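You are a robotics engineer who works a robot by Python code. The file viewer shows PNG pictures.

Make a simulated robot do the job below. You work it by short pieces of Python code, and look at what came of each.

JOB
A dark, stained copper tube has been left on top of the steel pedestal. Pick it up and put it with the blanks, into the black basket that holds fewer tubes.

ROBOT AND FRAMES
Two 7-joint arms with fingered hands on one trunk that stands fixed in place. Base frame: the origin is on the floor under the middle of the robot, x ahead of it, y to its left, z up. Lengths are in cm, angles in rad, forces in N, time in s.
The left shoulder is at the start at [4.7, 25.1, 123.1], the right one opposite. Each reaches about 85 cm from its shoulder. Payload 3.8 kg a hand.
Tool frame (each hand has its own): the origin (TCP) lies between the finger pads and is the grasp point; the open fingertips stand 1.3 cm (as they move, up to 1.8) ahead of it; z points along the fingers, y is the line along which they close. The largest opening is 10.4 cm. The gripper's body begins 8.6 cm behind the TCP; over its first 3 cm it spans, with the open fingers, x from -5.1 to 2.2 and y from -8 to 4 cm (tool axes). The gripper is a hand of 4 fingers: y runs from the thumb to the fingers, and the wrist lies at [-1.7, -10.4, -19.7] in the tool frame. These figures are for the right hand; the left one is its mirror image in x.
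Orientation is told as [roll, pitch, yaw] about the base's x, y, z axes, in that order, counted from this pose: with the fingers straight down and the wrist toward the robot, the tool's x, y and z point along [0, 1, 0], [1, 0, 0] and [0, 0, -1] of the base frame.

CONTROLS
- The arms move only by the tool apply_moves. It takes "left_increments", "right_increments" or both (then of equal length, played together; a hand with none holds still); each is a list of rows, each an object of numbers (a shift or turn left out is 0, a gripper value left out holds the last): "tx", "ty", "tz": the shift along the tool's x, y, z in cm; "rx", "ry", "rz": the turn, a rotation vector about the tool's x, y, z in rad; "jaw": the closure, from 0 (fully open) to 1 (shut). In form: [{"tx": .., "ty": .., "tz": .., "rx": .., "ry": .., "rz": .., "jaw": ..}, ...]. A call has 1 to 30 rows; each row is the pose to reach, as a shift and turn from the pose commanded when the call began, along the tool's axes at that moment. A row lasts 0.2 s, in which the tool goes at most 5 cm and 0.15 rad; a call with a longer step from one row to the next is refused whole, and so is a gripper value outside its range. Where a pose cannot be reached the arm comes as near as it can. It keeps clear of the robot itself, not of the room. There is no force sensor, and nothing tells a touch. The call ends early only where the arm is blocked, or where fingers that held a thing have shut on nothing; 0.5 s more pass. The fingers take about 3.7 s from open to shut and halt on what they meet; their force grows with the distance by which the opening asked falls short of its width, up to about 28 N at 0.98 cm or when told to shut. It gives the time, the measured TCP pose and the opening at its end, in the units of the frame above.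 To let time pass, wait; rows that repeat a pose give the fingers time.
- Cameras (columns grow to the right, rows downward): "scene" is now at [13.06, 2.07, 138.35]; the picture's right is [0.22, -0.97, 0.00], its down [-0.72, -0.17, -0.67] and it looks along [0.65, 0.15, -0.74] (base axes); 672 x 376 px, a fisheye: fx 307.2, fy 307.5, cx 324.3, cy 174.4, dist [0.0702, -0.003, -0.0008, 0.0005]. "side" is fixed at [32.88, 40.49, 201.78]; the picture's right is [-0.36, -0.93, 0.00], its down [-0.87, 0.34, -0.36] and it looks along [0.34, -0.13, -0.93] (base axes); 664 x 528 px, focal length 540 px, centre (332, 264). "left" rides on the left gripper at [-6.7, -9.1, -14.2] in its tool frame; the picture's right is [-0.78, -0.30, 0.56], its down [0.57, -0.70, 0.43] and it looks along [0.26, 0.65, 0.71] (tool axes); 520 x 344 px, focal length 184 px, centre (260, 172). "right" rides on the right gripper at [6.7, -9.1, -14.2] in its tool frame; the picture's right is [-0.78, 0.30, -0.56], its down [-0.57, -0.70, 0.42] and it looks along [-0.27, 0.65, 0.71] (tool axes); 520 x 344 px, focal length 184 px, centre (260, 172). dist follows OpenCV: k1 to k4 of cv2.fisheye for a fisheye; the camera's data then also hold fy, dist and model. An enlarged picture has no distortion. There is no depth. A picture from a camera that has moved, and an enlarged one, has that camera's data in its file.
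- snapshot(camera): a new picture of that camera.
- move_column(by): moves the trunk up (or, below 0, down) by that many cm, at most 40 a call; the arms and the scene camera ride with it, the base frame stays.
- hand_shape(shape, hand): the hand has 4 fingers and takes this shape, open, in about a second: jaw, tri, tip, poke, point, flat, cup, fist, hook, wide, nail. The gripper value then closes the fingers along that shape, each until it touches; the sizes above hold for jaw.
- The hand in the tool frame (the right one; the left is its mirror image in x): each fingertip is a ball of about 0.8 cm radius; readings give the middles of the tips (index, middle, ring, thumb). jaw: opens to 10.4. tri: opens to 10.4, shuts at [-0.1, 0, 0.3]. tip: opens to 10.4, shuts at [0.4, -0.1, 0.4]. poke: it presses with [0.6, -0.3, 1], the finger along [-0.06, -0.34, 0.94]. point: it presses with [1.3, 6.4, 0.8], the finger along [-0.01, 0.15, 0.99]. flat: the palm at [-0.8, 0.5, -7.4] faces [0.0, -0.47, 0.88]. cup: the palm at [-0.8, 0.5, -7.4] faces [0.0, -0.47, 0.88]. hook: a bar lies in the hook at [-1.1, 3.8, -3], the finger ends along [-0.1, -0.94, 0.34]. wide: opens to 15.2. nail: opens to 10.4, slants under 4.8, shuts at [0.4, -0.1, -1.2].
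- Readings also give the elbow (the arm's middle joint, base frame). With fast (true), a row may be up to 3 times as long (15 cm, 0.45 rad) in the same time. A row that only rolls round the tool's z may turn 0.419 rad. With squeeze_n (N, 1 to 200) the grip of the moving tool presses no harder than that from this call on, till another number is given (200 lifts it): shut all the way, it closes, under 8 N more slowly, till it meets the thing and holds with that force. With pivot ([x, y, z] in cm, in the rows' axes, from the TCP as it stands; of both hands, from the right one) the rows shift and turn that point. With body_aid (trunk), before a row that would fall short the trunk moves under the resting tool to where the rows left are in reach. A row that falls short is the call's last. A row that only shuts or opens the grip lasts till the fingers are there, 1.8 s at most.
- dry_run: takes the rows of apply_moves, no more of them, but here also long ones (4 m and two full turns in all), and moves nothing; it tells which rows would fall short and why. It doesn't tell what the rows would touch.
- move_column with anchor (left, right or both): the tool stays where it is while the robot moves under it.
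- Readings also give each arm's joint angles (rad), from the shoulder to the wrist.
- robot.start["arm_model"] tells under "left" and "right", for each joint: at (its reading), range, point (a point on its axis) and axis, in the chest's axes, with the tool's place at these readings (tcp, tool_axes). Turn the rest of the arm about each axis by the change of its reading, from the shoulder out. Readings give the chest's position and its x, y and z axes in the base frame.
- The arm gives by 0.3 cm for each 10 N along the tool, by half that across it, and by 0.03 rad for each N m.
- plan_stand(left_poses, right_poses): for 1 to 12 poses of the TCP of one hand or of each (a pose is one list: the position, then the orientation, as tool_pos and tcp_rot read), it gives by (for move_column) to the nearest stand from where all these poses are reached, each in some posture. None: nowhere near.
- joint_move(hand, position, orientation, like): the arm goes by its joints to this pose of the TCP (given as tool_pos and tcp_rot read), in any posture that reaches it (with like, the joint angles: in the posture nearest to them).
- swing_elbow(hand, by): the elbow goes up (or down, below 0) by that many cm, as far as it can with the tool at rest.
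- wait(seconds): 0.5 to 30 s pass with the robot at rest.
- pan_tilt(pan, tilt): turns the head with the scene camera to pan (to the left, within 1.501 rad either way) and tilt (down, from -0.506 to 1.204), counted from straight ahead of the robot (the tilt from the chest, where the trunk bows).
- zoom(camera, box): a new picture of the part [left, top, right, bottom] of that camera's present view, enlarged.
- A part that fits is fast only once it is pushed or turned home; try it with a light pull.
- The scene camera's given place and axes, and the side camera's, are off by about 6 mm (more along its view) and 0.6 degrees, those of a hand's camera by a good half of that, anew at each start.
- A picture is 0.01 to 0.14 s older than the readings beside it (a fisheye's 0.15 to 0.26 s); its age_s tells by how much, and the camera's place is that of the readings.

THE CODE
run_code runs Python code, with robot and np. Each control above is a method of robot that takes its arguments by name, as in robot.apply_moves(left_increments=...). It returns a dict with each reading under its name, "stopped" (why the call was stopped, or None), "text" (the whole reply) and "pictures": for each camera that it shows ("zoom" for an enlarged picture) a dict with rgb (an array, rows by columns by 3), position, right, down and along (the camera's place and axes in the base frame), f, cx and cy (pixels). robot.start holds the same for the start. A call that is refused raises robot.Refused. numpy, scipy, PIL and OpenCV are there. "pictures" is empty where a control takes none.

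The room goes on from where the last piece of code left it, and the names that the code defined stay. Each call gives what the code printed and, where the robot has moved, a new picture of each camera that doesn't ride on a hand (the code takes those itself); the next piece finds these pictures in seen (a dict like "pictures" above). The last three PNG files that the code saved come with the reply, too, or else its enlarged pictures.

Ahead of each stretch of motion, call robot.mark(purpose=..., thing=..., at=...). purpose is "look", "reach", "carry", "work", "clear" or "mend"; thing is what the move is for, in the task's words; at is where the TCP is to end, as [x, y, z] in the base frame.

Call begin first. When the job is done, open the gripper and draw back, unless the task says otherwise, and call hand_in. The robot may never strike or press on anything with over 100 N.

Request:
begin()

```text
The code runs in /workdir/runs/start0.
time: 0.0
left_tool_pos: [37.38, 49.14, 140.6]
left_tcp_rot: [-0.001, 0.001, 0.001]
left_opening: 10.36
left_shape: jaw
left_fingertips: [[-1.22, 5.89, 0.24], [1.06, 6.0, 0.36], [3.47, 6.01, 0.01], [-0.01, -6.05, 0.15]]
left_joint angles: [0.192, 2.051, 0.621, 1.457, 1.976, -1.655, 0.168]
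left_elbow: [4.96, 52.97, 139.48]
right_tool_pos: [47.75, -1.07, 138.82]
right_tcp_rot: [0.0, 0.002, -0.001]
right_opening: 10.39
right_shape: jaw
right_fingertips: [[1.18, 5.88, 0.29], [-1.08, 6.02, 0.39], [-3.49, 5.91, 0.01], [-0.02, -5.96, 0.04]]
right_joint angles: [2.286, 0.164, -1.269, 1.306, -1.656, 1.861, -2.012]
right_elbow: [29.83, -27.49, 143.28]
trunk travel left (down, up): [-38.3, 37.3]
chest position: [3.01, 0.23, 123.18]
chest axes: [[0.9972, -0.0003, -0.0746], [0.0002, 1.0, -0.0014], [0.0746, 0.0014, 0.9972]]
head pan, tilt: [0.223, 0.836]
at 0 s; pictures: scene, side
```

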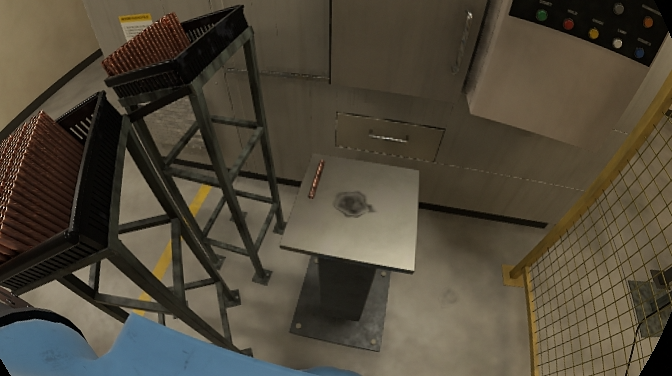

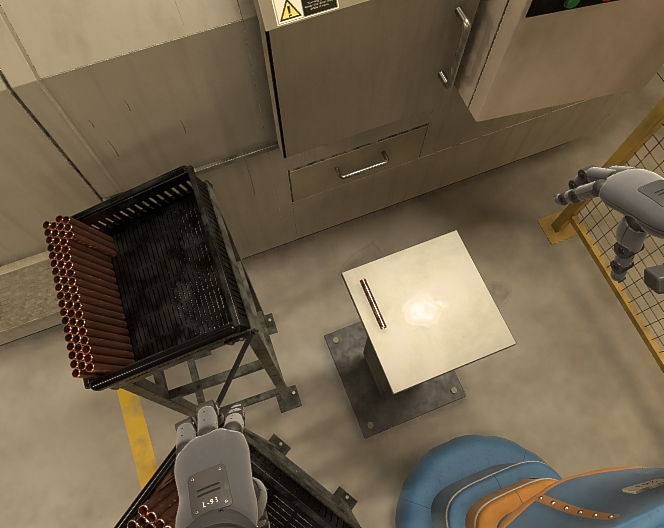

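```python
import numpy as np
from PIL import Image
print(robot.start.keys())
for k,v in robot.start['pictures'].items():
    print(k,{a:b for a,b in v.items() if a!='rgb'})
print(robot.start['arm_model'])
z1=robot.zoom(camera='side',box=[330,250,430,350])
z2=robot.zoom(camera='side',box=[20,150,300,420])
z3=robot.zoom(camera='scene',box=[270,140,370,220])
for z in (z1,z2,z3):
    print(z['text']); print({a:b for a,b in z['pictures']['zoom'].items() if a!='rgb'}, z['pictures']['zoom']['rgb'].shape)
```

```text
dict_keys(['stopped', 'text', 'time', 'left_tool_pos', 'left_tcp_rot', 'left_opening', 'left_shape', 'left_fingertips', 'left_joint angles', 'left_elbow', 'right_tool_pos', 'right_tcp_rot', 'right_opening', 'right_shape', 'right_fingertips', 'right_joint angles', 'right_elbow', 'trunk travel left (down, up)', 'chest position', 'chest axes', 'head pan, tilt', 'pictures', 'arm_model'])
scene {'position': array([ 13.06,   2.07, 138.35]), 'right': array([ 2.221e-01, -9.750e-01,  8.000e-04]), 'down': array([-0.7249, -0.1657, -0.6687]), 'along': array([ 0.6521,  0.1479, -0.7436]), 'f': 307.2, 'cx': 324.3, 'cy': 174.4, 'fy': 307.5, 'dist': array([ 0.0702, -0.003 , -0.0008,  0.0005]), 'model': 'fisheye', 'age_s': 0.23}
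right {'position': array([ 38.78,   5.46, 153.12]), 'right': array([ 0.2958, -0.7763,  0.5567]), 'down': array([-0.7027, -0.5716, -0.4236]), 'along': array([ 0.6471, -0.266 , -0.7146]), 'f': 184.4, 'cx': 260.0, 'cy': 172.0, 'age_s': 0.053}
left {'position': array([ 28.24,  42.53, 155.  ]), 'right': array([-0.2958, -0.7761, -0.5569]), 'down': array([-0.7012,  0.5723, -0.425 ]), 'along': array([ 0.6486,  0.2648, -0.7136]), 'f': 184.4, 'cx': 260.0, 'cy': 172.0, 'age_s': 0.024}
side {'position': array([ 32.88,  40.49, 201.78]), 'right': array([-0.3616, -0.9324,  0.    ]), 'down': array([-0.8686,  0.3368, -0.3634]), 'along': array([ 0.3388, -0.1314, -0.9316]), 'f': 540.0, 'cx': 332.0, 'cy': 264.0, 'age_s': 0.044}
{'left': {'at': [0.19216, 2.05129, 0.62221, 1.45648, 1.97536, -1.6537, 0.1672], 'range': [[-1.15192, 2.96706], [-0.40143, 2.56563], [-2.56563, 2.56563], [0.03491, 2.51327], [-2.86234, 2.86234], [-2.00713, 2.00713], [-3.00197, 3.00197]], 'point': [[1.67, 17.99, 0.09], [1.67, 24.89, 0.1], [0.81, 33.46, 4.5], [0.85, 52.65, 16.73], [6.85, 53.75, 24.62], [20.67, 50.37, 39.01], [24.3, 50.37, 34.89]], 'axis': [[0.0001, -1.0, -0.0014], [0.9811, -0.0002, 0.1934], [0.0895, -0.8861, -0.4548], [0.7111, 0.3766, -0.5937], [-0.6826, 0.1675, -0.7114], [-0.1251, -0.9858, -0.112], [-0.661, -0.0014, 0.7504]], 'slides': [False, False, False, False, False, False, False], 'tcp': [32.58, 48.72, 20.21], 'tool_axes': [[0.0002, 1.0, 0.0021], [0.9971, -0.0004, 0.0763], [0.0763, 0.002, -0.9971]]}, 'right': {'at': [2.28586, 0.16476, -1.26833, 1.30516, -1.65614, 1.8607, -2.01271], 'range': [[-1.15192, 2.96706], [-0.40143, 2.56563], [-2.56563, 2.56563], [0.03491, 2.51327], [-2.86234, 2.86234], [-2.00713, 2.00713], [-3.00197, 3.00197]], 'point': [[1.68, -18.34, 0.04], [1.68, -25.24, 0.03], [8.87, -26.84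, 6.3], [25.41, -27.77, 21.91], [28.73, -20.74, 28.15], [31.16, -3.23, 38.01], [34.79, -3.23, 33.88]], 'axis': [[0.0001, -1.0, -0.0014], [0.6576, 0.0012, -0.7534], [0.7432, -0.1648, 0.6485], [-0.6645, -0.2948, 0.6867], [0.1198, 0.865, 0.4873], [-0.6783, 0.4297, -0.596], [0.6605, 0.0011, -0.7508]], 'slides': [False, False, False, False, False, False, False], 'tcp': [43.06, -1.52, 19.2], 'tool_axes': [[0.001, 1.0, 0.0023], [0.9971, -0.0011, 0.0756], [0.0756, 0.0022, -0.9971]]}}
5.28 times; it has an f, cx and cy of its own
{'position': array([ 32.88,  40.49, 201.78]), 'right': array([-0.3616, -0.9324,  0.    ]), 'down': array([-0.8686,  0.3368, -0.3634]), 'along': array([ 0.3388, -0.1314, -0.9316]), 'f': 2851.0, 'cx': 78.6, 'cy': 73.9, 'age_s': 0.044} (528, 664, 3)
1.96 times; it has an f, cx and cy of its own
{'position': array([ 32.88,  40.49, 201.78]), 'right': array([-0.3616, -0.9324,  0.    ]), 'down': array([-0.8686,  0.3368, -0.3634]), 'along': array([ 0.3388, -0.1314, -0.9316]), 'f': 1055.9, 'cx': 649.2, 'cy': 222.9, 'age_s': 0.044} (528, 664, 3)
6.63 times; it has an f, cx and cy of its own
{'position': array([ 13.06,   2.07, 138.35]), 'right': array([ 2.221e-01, -9.750e-01,  8.000e-04]), 'down': array([-0.7249, -0.1657, -0.6687]), 'along': array([ 0.6521,  0.1479, -0.7436]), 'f': 2038.1, 'cx': 365.0, 'cy': 297.6, 'age_s': 0.23} (672, 672, 3)
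at 0 s; pictures: 002_zoom.png, 003_zoom.png, 004_zoom.png
```

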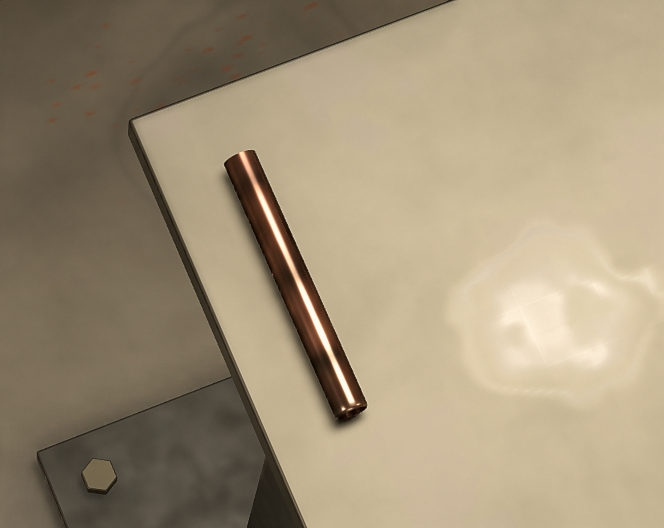

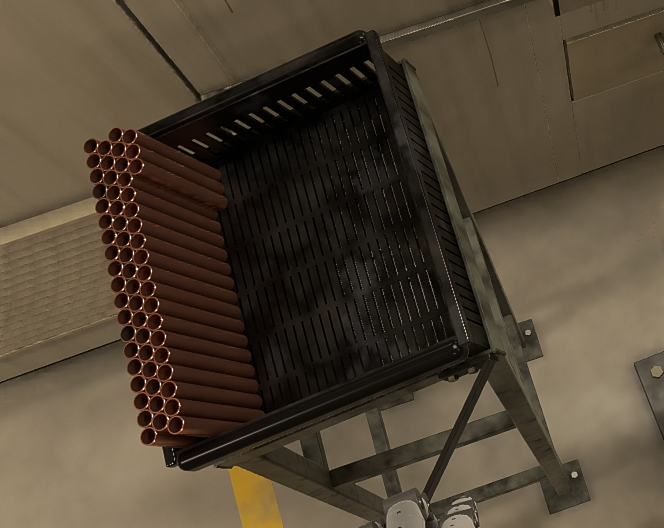

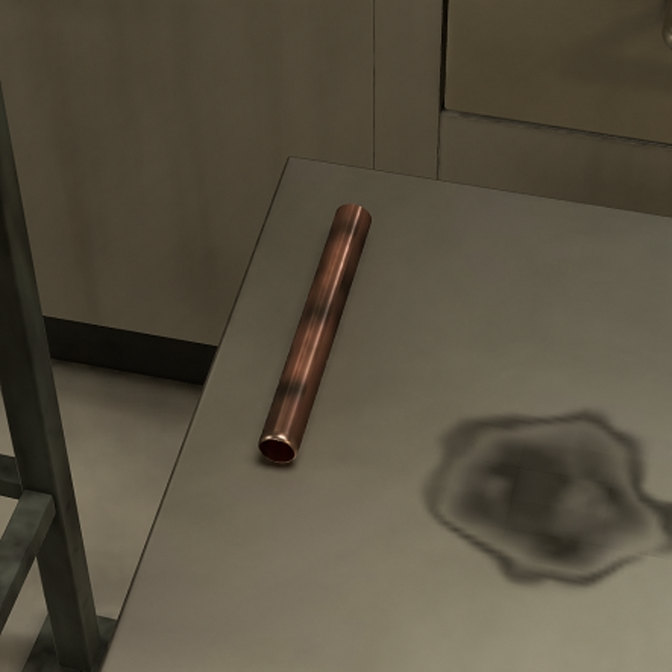

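```python
z4=robot.zoom(camera='scene',box=[0,70,150,300])
z5=robot.zoom(camera='scene',box=[90,0,270,130])
l0=robot.snapshot(camera='left'); r0=robot.snapshot(camera='right')
print(l0['pictures'].keys())
def sv(p,n,s=1):
    im=Image.fromarray(p['rgb']); 
    if s!=1: im=im.resize((int(im.width*s),int(im.height*s)),Image.LANCZOS)
    im.save(n)
sv(z4['pictures']['zoom'],'a.png'); sv(z5['pictures']['zoom'],'b.png')
Image.fromarray(np.vstack([l0['pictures']['left']['rgb'],r0['pictures']['right']['rgb']])).resize((1040,1376),Image.LANCZOS).save('c.png')
for z in (z4,z5):
    print(z['text']); print({a:b for a,b in z['pictures']['zoom'].items() if a!='rgb'}, z['pictures']['zoom']['rgb'].shape)
```

```text
dict_keys(['left'])
1.90 times; it has an f, cx and cy of its own
{'position': array([ 13.06,   2.07, 138.35]), 'right': array([ 2.221e-01, -9.750e-01,  8.000e-04]), 'down': array([-0.7249, -0.1657, -0.6687]), 'along': array([ 0.6521,  0.1479, -0.7436]), 'f': 584.1, 'cx': 996.5, 'cy': 301.0, 'age_s': 0.23} (672, 672, 3)
2.62 times; it has an f, cx and cy of its own
{'position': array([ 13.06,   2.07, 138.35]), 'right': array([ 2.221e-01, -9.750e-01,  8.000e-04]), 'down': array([-0.7249, -0.1657, -0.6687]), 'along': array([ 0.6521,  0.1479, -0.7436]), 'f': 805.6, 'cx': 816.2, 'cy': 698.5, 'age_s': 0.23} (672, 672, 3)
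at 0 s; pictures: a.png, b.png, c.png
```

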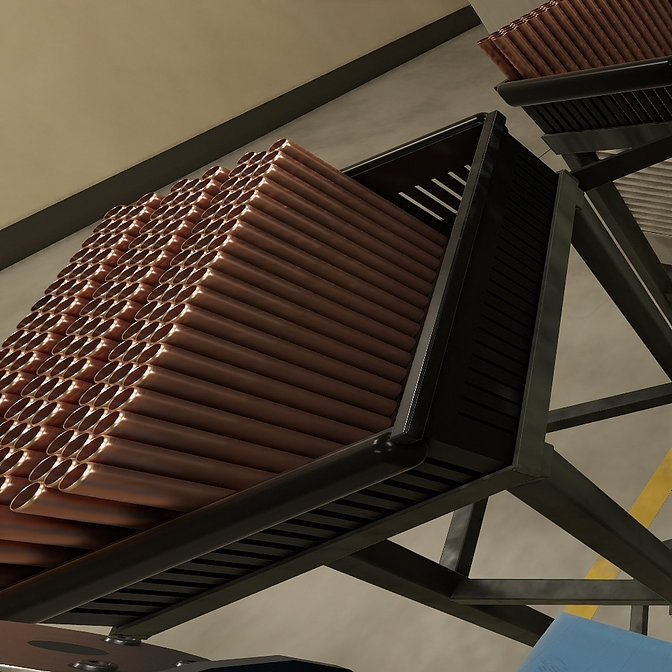

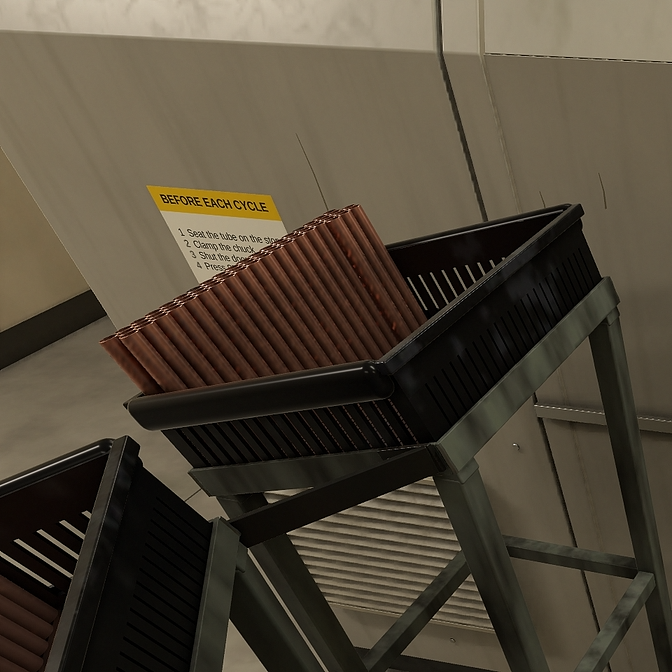

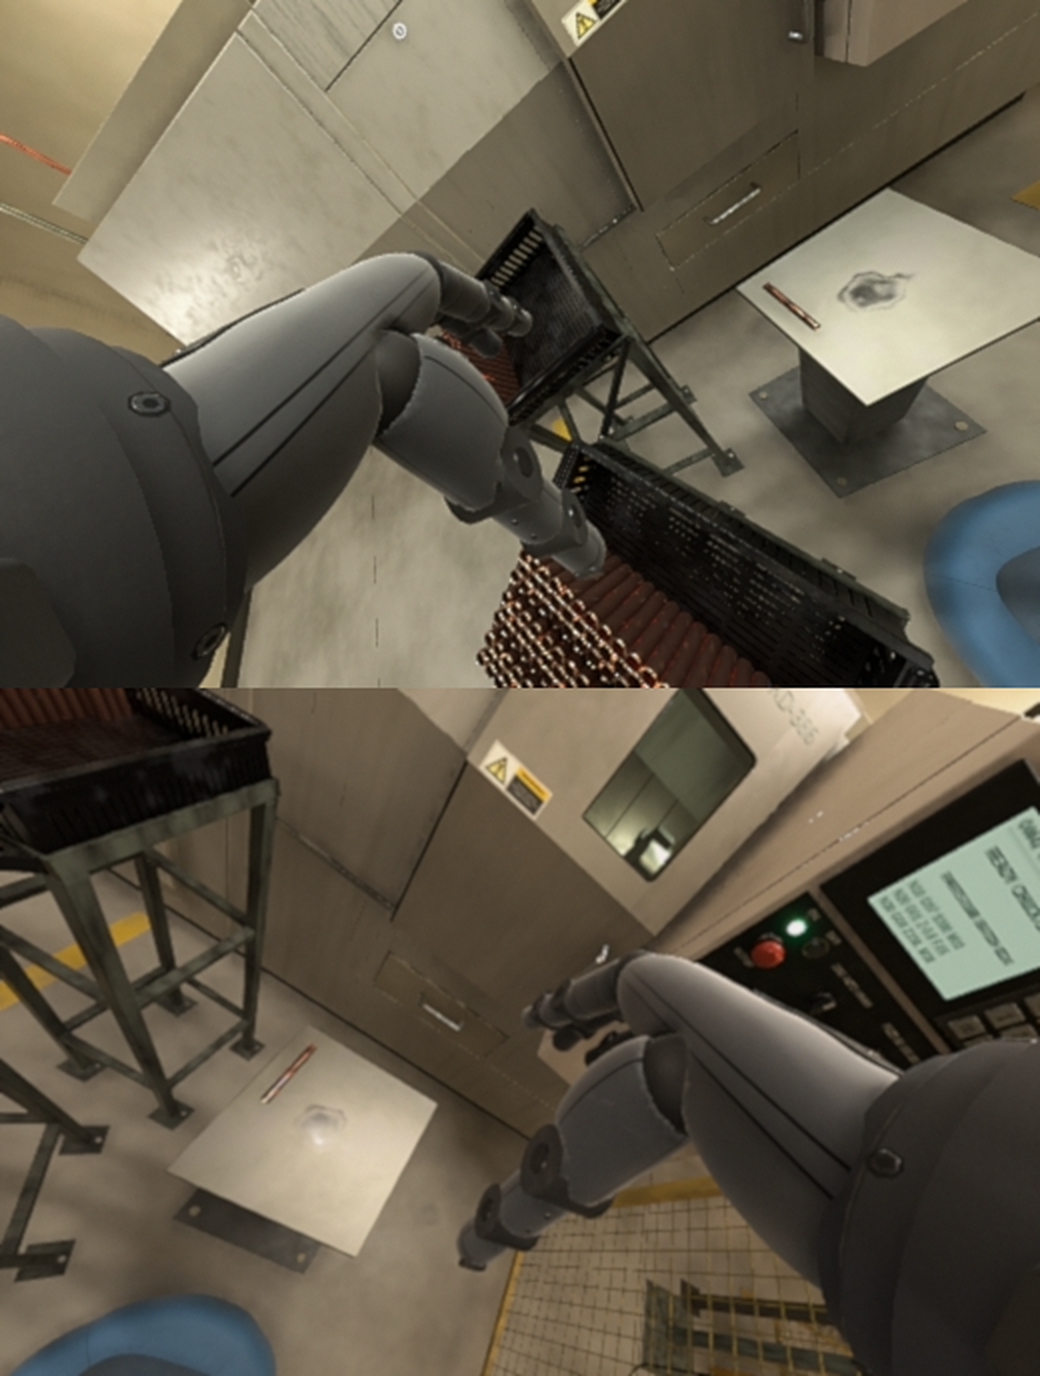

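```python
import cv2
def ray(p,u,v):
    if p.get('model')=='fisheye':
        K=np.array([[p['f'],0,p['cx']],[0,p['fy'],p['cy']],[0,0,1.]])
        x,y=cv2.fisheye.undistortPoints(np.array([[[u,v]]],float),K,np.array(p['dist'],float))[0,0]
    else:
        x=(u-p['cx'])/p['f']; y=(v-p['cy'])/p['f']
    d=x*np.array(p['right'])+y*np.array(p['down'])+np.array(p['along'])
    return np.array(p['position'],float), d/np.linalg.norm(d)
def tri(*obs):
    A=np.zeros((3,3));b=np.zeros(3);R=[]
    for p,u,v in obs:
        o,d=ray(p,u,v);M=np.eye(3)-np.outer(d,d);A+=M;b+=M@o;R.append((o,M))
    X=np.linalg.solve(A,b)
    return X.round(2),[round(float(np.linalg.norm(M@(X-o))),2) for o,M in R]
def proj(p,X):
    X=np.atleast_2d(np.array(X,float))-p['position']
    c=np.stack([X@p['right'],X@p['down'],X@p['along']],1)
    if p.get('model')=='fisheye':
        K=np.array([[p['f'],0,p['cx']],[0,p['fy'],p['cy']],[0,0,1.]])
        return cv2.fisheye.projectPoints(c[None],np.zeros(3),np.zeros(3),K,np.array(p['dist'],float))[0][0]
    return np.stack([c[:,0]/c[:,2]*p['f']+p['cx'],c[:,1]/c[:,2]*p['f']+p['cy']],1)
def onz(p,u,v,z):
    o,d=ray(p,u,v);return o+d*(z-o[2])/d[2]
Z=lambda z:z['pictures']['zoom']
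S=robot.start['pictures']
print('corner',tri((Z(z1),132,120),(Z(z3),289,157)))
print('tube near end',tri((Z(z1),351,412),(Z(z3),277,450)))
print('tube far end',tri((Z(z1),239,159),(Z(z3),354,216)))
L=l0['pictures']['left'];R=r0['pictures']['right']
print('far left',tri((S['side'],342,272),(S['scene'],313,154),(L,738/2,288/2),(R,311/2,(1027-688)/2)))
print('far right',tri((S['side'],457,231),(S['scene'],419,170),(L,889/2,188/2),(R,437/2,(1104-688)/2)))
print('near left',tri((S['side'],393,392),(S['scene'],280,246),(L,867/2,403/2),(R,168/2,(1169-688)/2)))
print('near right',tri((S['side'],515,344),(S['scene'],414,270),(R,356/2,(1256-688)/2)))
zl=robot.zoom(camera='left',box=[360,125,440,185]); zr=robot.zoom(camera='right',box=[110,160,190,220])
zl2=robot.zoom(camera='left',box=[200,90,340,230])
for z in (zl,zr,zl2): print(z['text'],Z(z)['rgb'].shape)
```

```text
corner (array([76.54, 20.49, 74.08]), [0.55, 0.55])
tube near end (array([59.37, 16.59, 75.28]), [0.57, 0.57])
tube far end (array([72.57, 16.61, 75.1 ]), [0.6, 0.6])
far left (array([76.45, 19.91, 74.05]), [0.99, 0.19, 0.64, 0.43])
far right (array([ 75.39, -11.26,  76.15]), [0.88, 0.16, 0.68, 0.38])
near left (array([44.41, 20.1 , 74.71]), [0.79, 0.32, 0.63, 0.17])
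near right (array([ 44.42, -11.21,  75.29]), [0.68, 0.34, 0.43])
5.73 times; it has an f, cx and cy of its own (344, 520, 3)
5.73 times; it has an f, cx and cy of its own (344, 520, 3)
2.46 times; it has an f, cx and cy of its own (344, 520, 3)
at 0 s; pictures: 009_zoom.png, 010_zoom.png, 011_zoom.png
```

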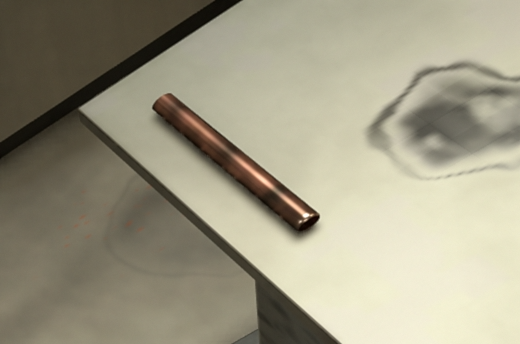

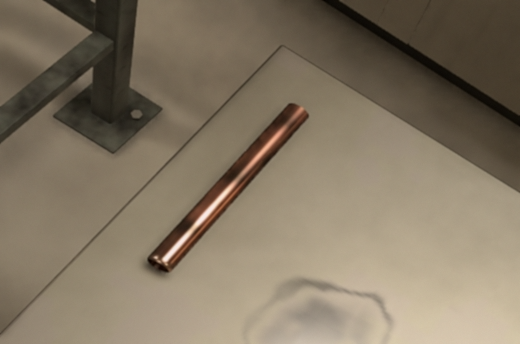

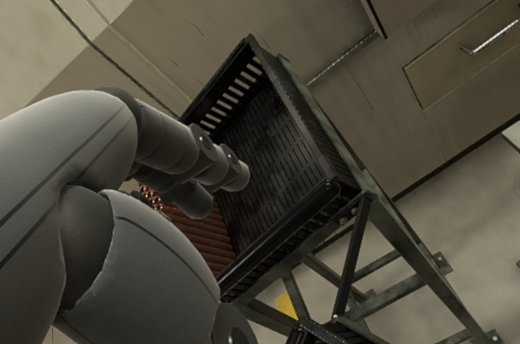

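```python
print('corner',tri((Z(z1),132,120),(Z(z3),289,157),(Z(zl),78,110),(Z(zr),281,45)))
print('tube near end',tri((Z(z1),351,412),(Z(z3),277,450),(Z(zl),309,221),(Z(zr),159,264)))
print('tube far end',tri((Z(z1),239,159),(Z(z3),354,216),(Z(zl),162,102),(Z(zr),299,111)))
b1=robot.zoom(camera='side',box=[30,190,150,290])
b2=robot.zoom(camera='side',box=[45,305,165,405])
b3=robot.zoom(camera='scene',box=[95,5,200,110])
for z in (b1,b2,b3): print(z['text'])
```

```text
corner (array([76.14, 20.25, 74.76]), [0.81, 0.37, 0.54, 0.22])
tube near end (array([59.02, 16.32, 76.05]), [0.87, 0.38, 0.55, 0.2])
tube far end (array([72.2 , 16.32, 75.77]), [0.92, 0.36, 0.54, 0.2])
5.28 times; it has an f, cx and cy of its own
5.28 times; it has an f, cx and cy of its own
3.99 times; it has an f, cx and cy of its own
at 0 s; pictures: 012_zoom.png, 013_zoom.png, 014_zoom.png
```

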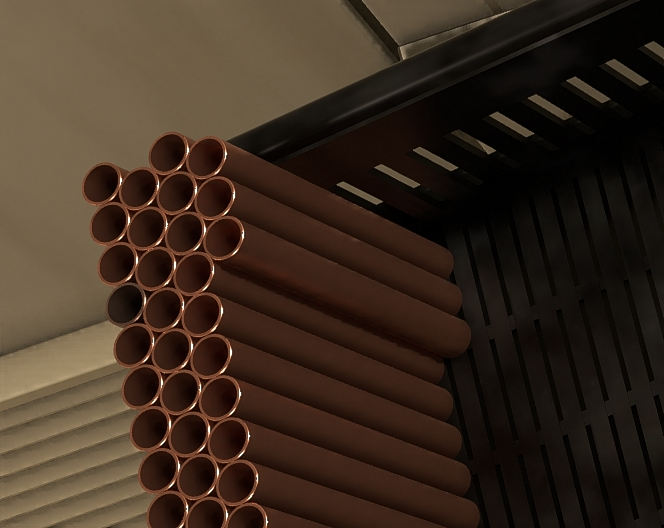

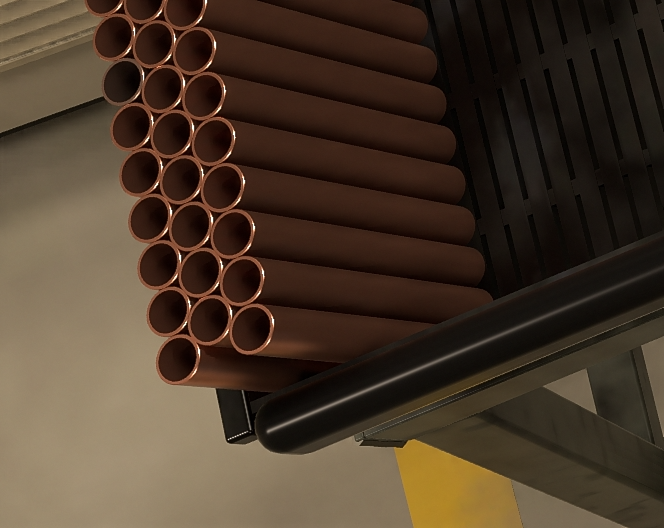

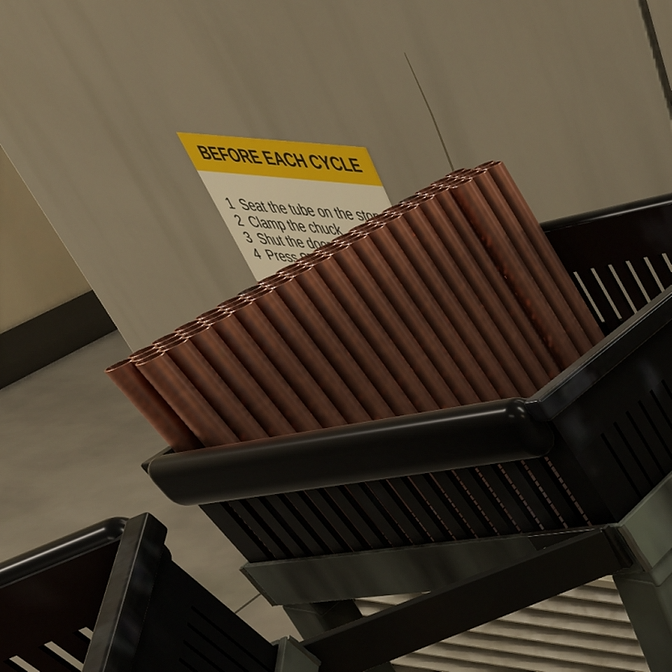

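```python
b4=robot.zoom(camera='side',box=[130,150,250,250])
b5=robot.zoom(camera='side',box=[170,275,290,375])
b6=robot.zoom(camera='scene',box=[165,0,260,100])
for z in (b4,b5,b6): print(z['text'])
print('tube near low top',tri((Z(b2),179,360),(Z(b3),121,365)))
print('tube near 3rd top',tri((Z(b2),252,329),(Z(b3),151,358)))
print('tube far 4th top',tri((Z(b1),206,157),(Z(b3),489,165)))
```

```text
5.28 times; it has an f, cx and cy of its own
5.28 times; it has an f, cx and cy of its own
5.14 times; it has an f, cx and cy of its own
tube near low top (array([ 64.84,  75.15, 108.32]), [1.01, 1.01])
tube near 3rd top (array([ 64.7 ,  72.49, 109.03]), [0.96, 0.96])
tube far 4th top (array([ 93.3 ,  70.48, 110.11]), [0.8, 0.8])
at 0 s; pictures: 015_zoom.png, 016_zoom.png, 017_zoom.png
```

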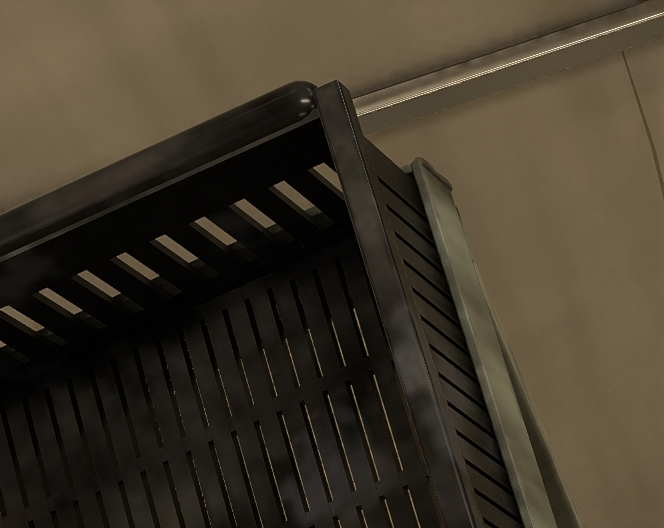

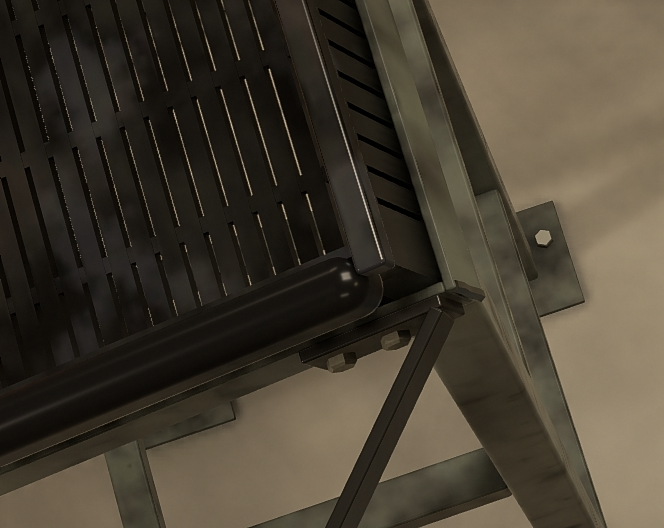

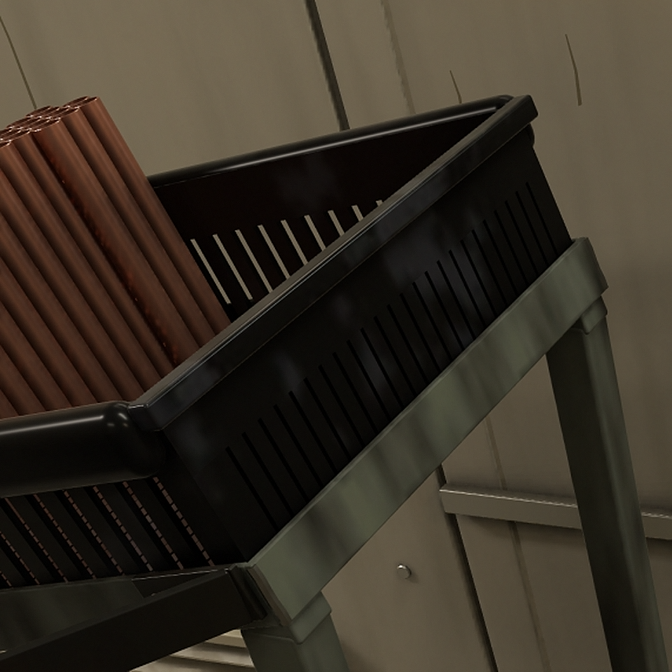

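```python
c1=robot.zoom(camera='side',box=[540,150,664,290])
c2=robot.zoom(camera='side',box=[260,310,480,450])
c3=robot.zoom(camera='scene',box=[240,245,400,360])
for z in (c1,c2,c3): print(z['text'])
print('rim far right',tri((Z(b4),337,81),(Z(b6),529,95),(Z(zl2),250,34)))
print('rim near right',tri((Z(b5),383,263),(Z(b6),147,405),(Z(zl2),337,180)))
```

```text
3.77 times; it has an f, cx and cy of its own
3.02 times; it has an f, cx and cy of its own
3.71 times; it has an f, cx and cy of its own
rim far right (array([ 94.83,  45.  , 112.  ]), [0.87, 0.43, 0.52])
rim near right (array([ 61.67,  46.06, 110.83]), [0.75, 0.79, 0.19])
at 0 s; pictures: 018_zoom.png, 019_zoom.png, 020_zoom.png
```

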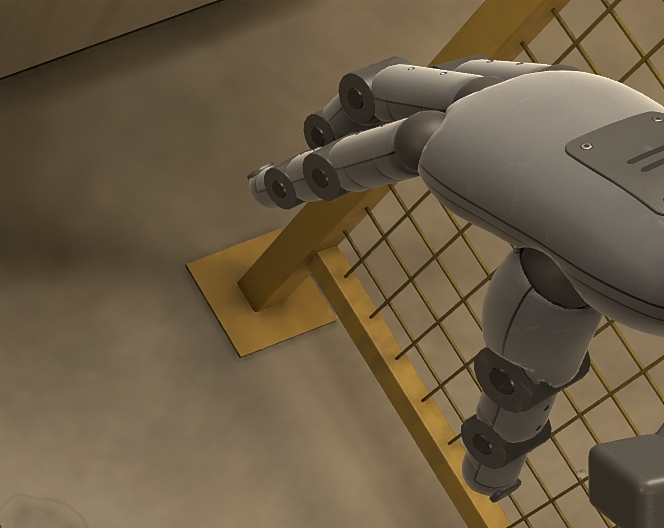

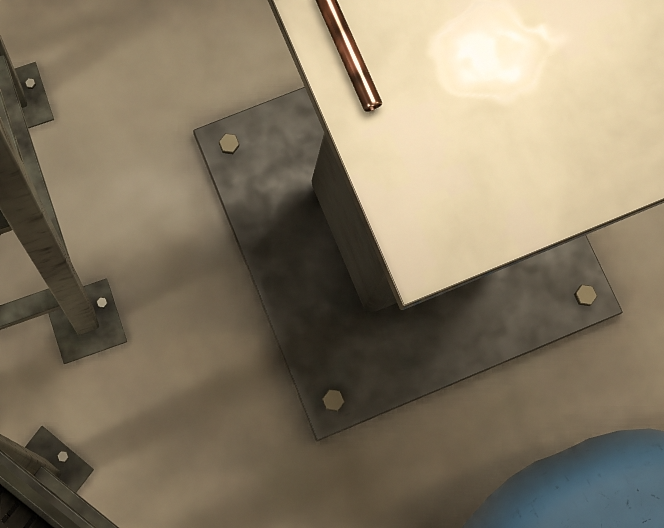

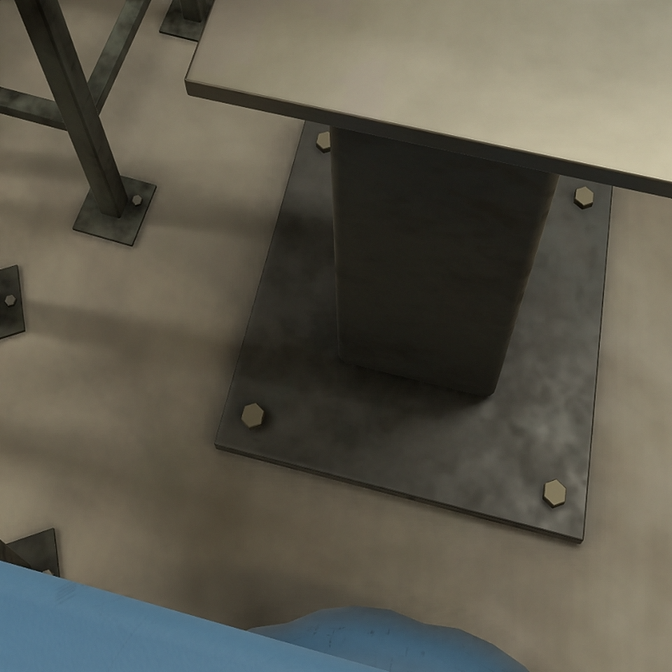

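```python
c4=robot.zoom(camera='left',box=[235,95,335,185])
c5=robot.zoom(camera='right',box=[0,0,150,100])
c6=robot.zoom(camera='left',box=[340,170,500,260])
for z in (c4,c5,c6): print(z['text'])
sv(Z(c4),'a.png',2);sv(Z(c5),'b.png',2);sv(Z(c6),'c.png',2)
```

```text
3.82 times; it has an f, cx and cy of its own
3.44 times; it has an f, cx and cy of its own
3.25 times; it has an f, cx and cy of its own
at 0 s; pictures: a.png, b.png, c.png
```

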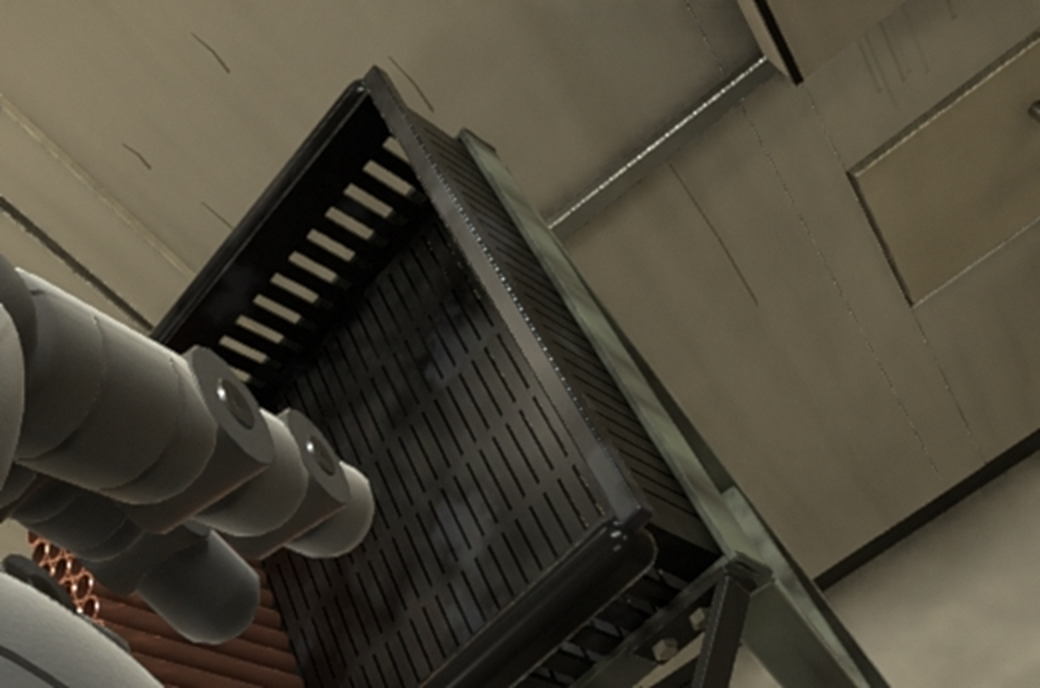

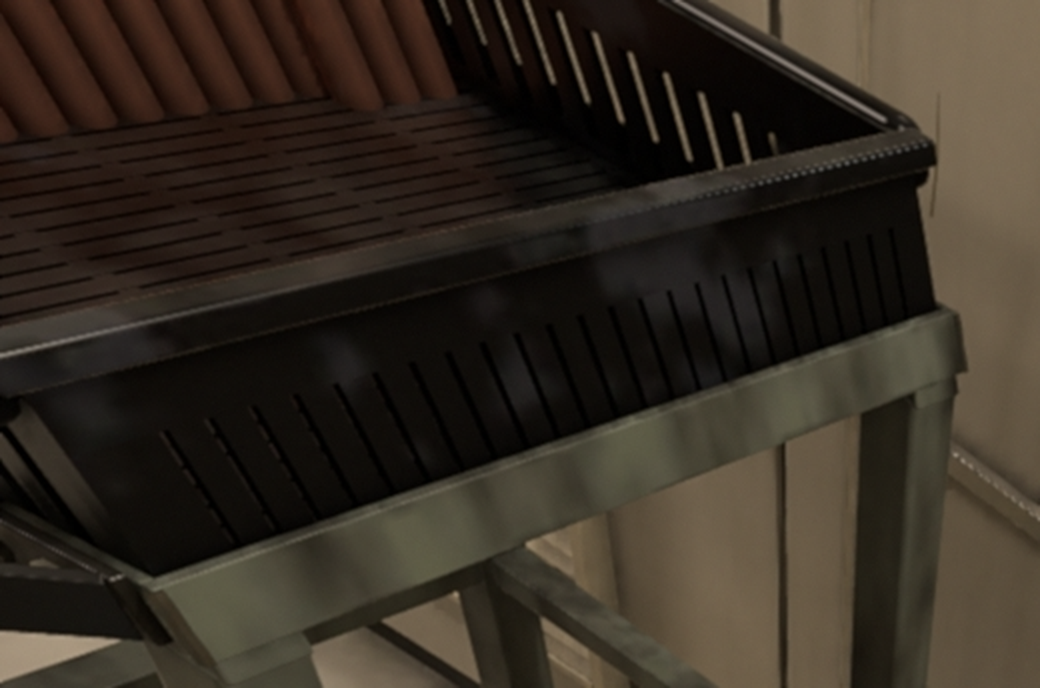

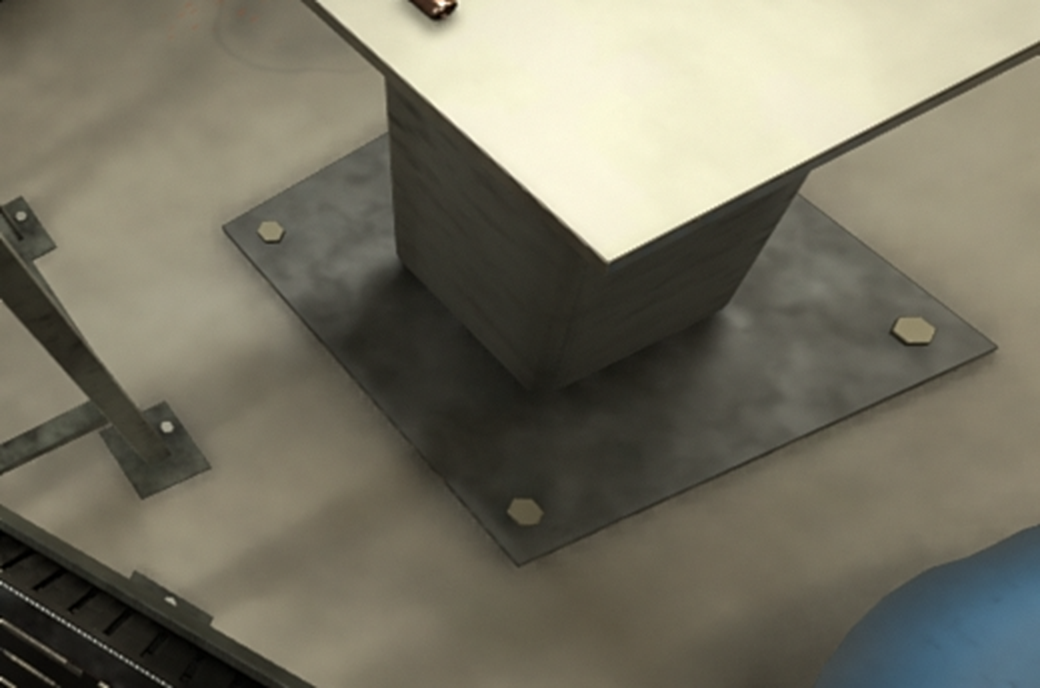

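```python
from scipy.optimize import least_squares
from scipy.spatial.transform import Rotation as Rot
OBS={
'pFL':[('side',Z(z1),132,120),('scene',Z(z3),289,157),('left',Z(zl),78,110),('right',Z(zr),281,45)],
'tN':[('side',Z(z1),351,412),('scene',Z(z3),277,450),('left',Z(zl),309,221),('right',Z(zr),159,264)],
'tF':[('side',Z(z1),239,159),('scene',Z(z3),354,216),('left',Z(zl),162,102),('right',Z(zr),299,111)],
'pFR':[('side',S['side'],457,231),('scene',S['scene'],419,170),('left',L,889/2,188/2),('right',R,437/2,(1104-688)/2)],
'pNL':[('side',Z(c2),403,305),('scene',Z(c3),186,79),('left',Z(c6),608/2,262/2),('right',R,168/2,(1169-688)/2)],
'pNR':[('side',S['side'],515,344),('scene',S['scene'],414,270),('right',R,356/2,(1256-688)/2)],
'bFL':[('side',Z(c2),229,143),('scene',Z(c3),325,139),('left',Z(c6),271/2,231/2)],
'bNL':[('side',Z(c2),333,400),('scene',Z(c3),252,414),('left',Z(c6),525/2,511/2)],
'bNR':[('side',Z(c2),586,295),('scene',Z(c3),555,492),('left',Z(c6),914/2,330/2)],
'f1':[('side',Z(c2),102,302),('scene',Z(c3),137,200),('left',Z(c6),167/2,427/2)],
'f2':[('side',Z(c2),30,83),('left',Z(c6),21/2,216/2)],
'f3':[('side',Z(c2),63,456),('scene',Z(c3),10,300)],
'rFR':[('side',Z(b4),337,81),('scene',Z(b6),529,95),('left',Z(c4),376/2,66/2),('right',Z(c5),933/2,139/2)],
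'rNR':[('side',Z(b5),383,263),('scene',Z(b6),147,405),('left',Z(c4),641/2,508/2)],
't1':[('side',Z(b2),179,360),('scene',Z(b3),121,365)],
't3':[('side',Z(b2),252,329),('scene',Z(b3),151,358)],
't4':[('side',Z(b1),206,157),('scene',Z(b3),489,165)],
'scr':[('scene',Z(b6),580,104),('left',Z(c4),433/2,110/2),('right',Z(c5),932/2,216/2)],
}
CAMS=['side','scene','left','right']
def corr(p,e):
    q=dict(p);M=np.stack([p['right'],p['down'],p['along']],1)
    q['position']=np.array(p['position'])+M@e[:3]
    M2=M@Rot.from_rotvec(e[3:]).as_matrix()
    q['right'],q['down'],q['along']=M2.T
    return q
def BA(OBS,extra=None,verbose=True):
    names=list(OBS)
    X0=np.array([tri(*[(p,u,v) for c,p,u,v in OBS[n]])[0] for n in names])
    def res(x):
        E=dict(zip(CAMS,x[:24].reshape(4,6)));P=dict(zip(names,x[24:].reshape(-1,3)));r=[]
        for c in CAMS:
            s=1 if c in('side','scene') else .55
            r+=list(E[c]/(s*np.array([.4,.4,.7,.007,.007,.007])))
        for n in names:
            for c,p,u,v in OBS[n]:
                sg=1.5 if p['f']>560 else 0.8
                r+=list((proj(corr(p,E[c]),P[n])[0]-[u,v])/sg)
        zs=np.array([P[k][2] for k in('pFL','pFR','pNL','pNR')]);r+=list((zs-zs.mean())/.05)
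        zs=np.array([P[k][2] for k in('bFL','bNL','bNR')]);r+=list((zs-zs.mean())/.05)
        zs=np.array([P[k][2] for k in('f1','f2','f3')]);r+=list((zs-zs.mean())/.05);r.append((zs.mean()-1.2)/.5)
        r.append((P['tN'][2]-P['tF'][2])/.03)
        if extra: r+=list(extra(E,P))
        return np.array(r)
    s=least_squares(res,np.r_[np.zeros(24),X0.ravel()],loss='soft_l1',x_scale='jac')
    E=dict(zip(CAMS,s.x[:24].reshape(4,6)));P=dict(zip(names,s.x[24:].reshape(-1,3)))
    C=np.linalg.inv(s.jac.T@s.jac);sd=np.sqrt(np.diag(C))[24:].reshape(-1,3)
    if verbose:
        for c in CAMS: print(c,E[c].round(4))
        for i,n in enumerate(names): print(n,P[n].round(2),sd[i].round(2),[ (proj(corr(p,E[c]),P[n])[0]-[u,v]).round(1).tolist() for c,p,u,v in OBS[n]])
    return E,P
E,P=BA(OBS)
def cam(c,z): return corr(z,E[c])
# foot of the protruding tube, of the farthest tube
print(tri((cam('side',Z(b1)),470,333),(cam('right',Z(c5)),372/2,110/2)))
print(tri((cam('side',Z(b1)),454,262),(cam('right',Z(c5)),445/2,99/2)))
print(proj(cam('side',Z(c1)),[[47.75-5.96,-1.07-.02,138.82-.04],[47.75+5.88,-1.07+1.18,138.82-.29]]))
print(proj(Z(c1),[[47.75-5.96,-1.07-.02,138.82-.04],[47.75+5.88,-1.07+1.18,138.82-.29]]))
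```

```text
side [-8.460e-02 -4.302e-01  3.281e-01 -2.000e-04  6.900e-03  2.000e-03]
scene [-0.2251  0.0123 -1.6049  0.002  -0.0034 -0.003 ]
left [ 1.072e-01  1.600e-03  2.582e-01 -2.000e-04 -4.500e-03 -1.000e-04]
right [ 0.0087 -0.0013 -0.3921 -0.0006 -0.0014  0.0005]
pFL [75.72 20.35 75.64] [0.41 0.3  0.44] [[-1.2, 1.6], [0.6, -0.6], [0.2, -0.5], [0.5, 0.6]]
tN [58.83 16.44 76.52] [0.35 0.28 0.44] [[0.2, 0.7], [0.6, -0.8], [-0.5, 1.5], [0.4, 0.3]]
tF [71.87 16.45 76.52] [0.39 0.3  0.44] [[0.5, -0.4], [0.1, 0.3], [-0.0, 0.1], [-0.7, -0.8]]
pFR [ 75.72 -11.5   75.65] [0.45 0.38 0.45] [[-0.0, -0.3], [0.4, 0.9], [-0.7, 0.4], [0.1, 0.2]]
pNL [44.04 20.28 75.63] [0.33 0.28 0.45] [[0.0, 0.3], [0.2, -0.7], [0.2, -0.7], [-0.7, 0.3]]
pNR [ 44.16 -11.34  75.64] [0.36 0.35 0.45] [[0.3, -0.3], [-0.3, 0.4], [-0.1, -0.3]]
bFL [76.1  20.83  3.32] [0.57 0.49 0.88] [[0.1, -0.2], [-0.0, 0.4], [-0.4, -0.1]]
bNL [43.21 20.8   3.32] [0.48 0.46 0.88] [[-0.2, -0.1], [-0.2, 0.1], [0.3, -0.3]]
bNR [ 43.23 -12.19   3.32] [0.49 0.51 0.88] [[0.2, 0.2], [-0.3, 0.1], [-0.0, -0.8]]
f1 [63.98 42.1   1.12] [0.5 0.5 0.5] [[0.1, -0.0], [-0.2, -0.4], [0.5, 0.2]]
f2 [92.98 41.26  1.12] [0.57 0.54 0.5 ] [[0.1, -0.3], [-0.1, 0.6]]
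f3 [49.04 52.38  1.12] [0.49 0.5  0.5 ] [[0.0, -0.1], [-0.1, 0.1]]
rFR [ 93.48  44.81 113.4 ] [0.44 0.29 0.34] [[0.0, -0.2], [0.7, -0.6], [-1.0, 0.4], [-2.1, 1.5]]
rNR [ 61.02  45.84 112.31] [0.34 0.25 0.34] [[0.0, -0.6], [-0.4, 0.1], [0.6, 0.4]]
t1 [ 63.78  74.2  109.97] [0.37 0.35 0.35] [[0.1, -0.5], [-0.7, 0.5]]
t3 [ 63.67  71.59 110.68] [0.37 0.34 0.35] [[0.0, -0.1], [-0.1, 0.1]]
t4 [ 91.55  69.39 112.02] [0.45 0.36 0.37] [[-0.3, 0.6], [1.3, -0.6]]
scr [ 91.63  41.41 113.64] [0.78 0.39 0.44] [[-2.7, 2.1], [1.8, -37.7], [21.1, -4.2]]
(array([88.61, 65.43, 99.49]), [0.1, 0.1])
(array([91.72, 65.29, 99.61]), [0.1, 0.1])
[[479.64056717 475.35327103]
 [262.93156629 192.82251764]]
[[489.54229249 464.78821439]
 [273.4185204  183.03961077]]
at 0 s; pictures: none, as the robot has not moved
```

```python
OBS.pop('scr')
OBS['ft1']=[('side',Z(b1),470,333),('right',Z(c5),372/2,110/2)]
OBS['ft2']=[('side',Z(b1),454,262),('right',Z(c5),445/2,99/2)]
E,P=BA(OBS)
print(proj(cam('side',Z(c1)),[[47.75-5.96,-1.07-.02,138.82-.04],[47.75+5.88,-1.07+1.18,138.82-.29]]))
R0=np.array([[0,1,0],[1,0,0],[0,0,-1.]]).T
def rpy2R(r): return Rot.from_euler('xyz',r).as_matrix()@R0
def R2rpy(M): return Rot.from_matrix(M@R0.T).as_euler('xyz')
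def ori(yaw,tilt=0,roll=0):
    # yaw about z, then tilt (fingers forward) about base y, then roll about base x (fingers to the left +)
    return Rot.from_rotvec([np.radians(roll),0,0]).as_matrix()@Rot.from_rotvec([0,-np.radians(tilt),0]).as_matrix()@Rot.from_rotvec([0,0,np.radians(yaw)]).as_matrix()@R0
for yaw in(-90,90):
  for tilt in (0,20,40):
    a=[65.4,16.4,77]+list(R2rpy(ori(yaw,tilt)))
    print(yaw,tilt,'pick',robot.plan_stand(left_poses=[a])['text'])
    for roll in (0,30):
        b=[75,63,101]+list(R2rpy(ori(yaw,tilt,roll)))
        print('   ',roll,'place',robot.plan_stand(left_poses=[b])['text'])
```

```text
side [-0.0846 -0.5689  0.2433 -0.0008  0.0073  0.0032]
scene [-1.3310e-01  9.1900e-02 -1.7166e+00  2.4000e-03 -3.3000e-03 -1.1000e-03]
left [ 5.980e-02 -3.180e-02  2.024e-01 -3.000e-04 -4.100e-03 -1.000e-04]
right [-0.0385  0.0222 -0.2915 -0.0003 -0.0007 -0.0009]
pFL [75.78 20.26 75.56] [0.4  0.29 0.43] [[-1.3, 1.5], [0.3, -0.3], [0.4, -0.6], [0.9, 0.2]]
tN [58.87 16.36 76.43] [0.34 0.27 0.43] [[0.2, 0.6], [0.6, -0.8], [-0.4, 1.5], [0.3, 0.1]]
tF [71.93 16.36 76.43] [0.38 0.29 0.43] [[0.4, -0.5], [-0.2, 0.5], [0.2, 0.1], [-0.3, -1.0]]
pFR [ 75.75 -11.64  75.56] [0.44 0.37 0.44] [[-0.1, -0.3], [0.3, 0.8], [-0.6, 0.5], [0.1, 0.3]]
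pNL [44.05 20.23 75.55] [0.32 0.27 0.43] [[0.1, 0.4], [0.3, -0.8], [0.1, -0.6], [-1.0, 0.3]]
pNR [ 44.15 -11.45  75.56] [0.35 0.34 0.43] [[0.3, -0.4], [-0.3, 0.2], [-0.2, -0.1]]
bFL [76.07 20.79  3.37] [0.56 0.48 0.87] [[0.1, -0.2], [-0.0, 0.3], [-0.4, -0.1]]
bNL [43.16 20.78  3.37] [0.47 0.45 0.87] [[-0.1, -0.1], [-0.1, 0.1], [0.2, -0.2]]
bNR [ 43.14 -12.2    3.37] [0.48 0.5  0.87] [[0.2, 0.2], [-0.2, -0.0], [-0.0, -0.5]]
f1 [63.97 42.08  1.16] [0.49 0.49 0.49] [[0.1, 0.0], [-0.2, -0.3], [0.3, 0.1]]
f2 [92.97 41.2   1.16] [0.56 0.53 0.49] [[0.1, -0.2], [-0.1, 0.5]]
f3 [49.05 52.39  1.16] [0.48 0.49 0.49] [[-0.1, -0.1], [-0.0, 0.1]]
rFR [ 93.58  44.72 113.42] [0.43 0.28 0.33] [[0.1, -0.1], [-0.0, 0.2], [-0.5, -0.3], [-0.2, 0.1]]
rNR [ 61.1   45.8  112.33] [0.33 0.24 0.33] [[-0.1, -0.5], [-0.6, 0.3], [0.7, -0.3]]
t1 [ 63.88  74.17 110.05] [0.36 0.34 0.34] [[0.1, -0.5], [-0.7, 0.5]]
t3 [ 63.76  71.56 110.76] [0.35 0.33 0.33] [[0.0, -0.0], [-0.1, 0.0]]
t4 [ 91.65  69.31 112.1 ] [0.43 0.35 0.35] [[-0.2, 0.5], [0.9, -0.5]]
ft1 [88.75 65.46 99.26] [0.44 0.36 0.43] [[0.0, -0.1], [-0.1, 0.1]]
ft2 [91.86 65.31 99.39] [0.46 0.36 0.43] [[0.0, -0.0], [-0.1, 0.0]]
[[477.15964398 476.96654804]
 [260.60721309 194.84008923]]
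-90 0 pick by: -30.0
    0 place by: None
    30 place by: None
-90 20 pick by: -20.0
    0 place by: None
    30 place by: None
-90 40 pick by: -20.0
    0 place by: None
    30 place by: None
90 0 pick by: -30.0
    0 place by: None
    30 place by: None
90 20 pick by: -30.0
    0 place by: None
    30 place by: -30.0
90 40 pick by: -20.0
    0 place by: -30.0
    30 place by: -30.0
at 0 s; pictures: scene, side
```

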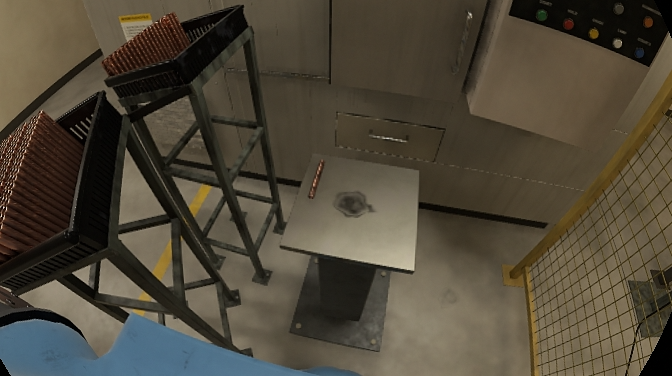

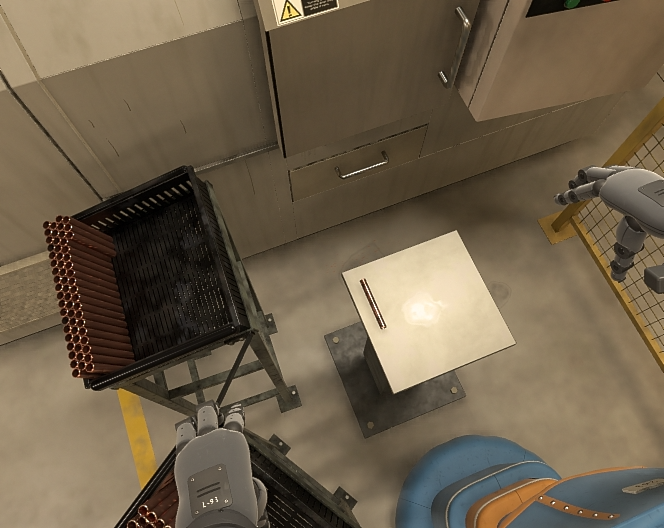

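```python
d1=robot.zoom(camera='left',box=[230,200,480,344])
d2=robot.zoom(camera='side',box=[100,390,370,528])
d3=robot.zoom(camera='scene',box=[30,80,150,270])
sv(Z(d1),'a.png',2);sv(Z(d2),'b.png',1);sv(Z(d3),'c.png',1)
```

```text
at 0 s; pictures: a.png, b.png, c.png
```

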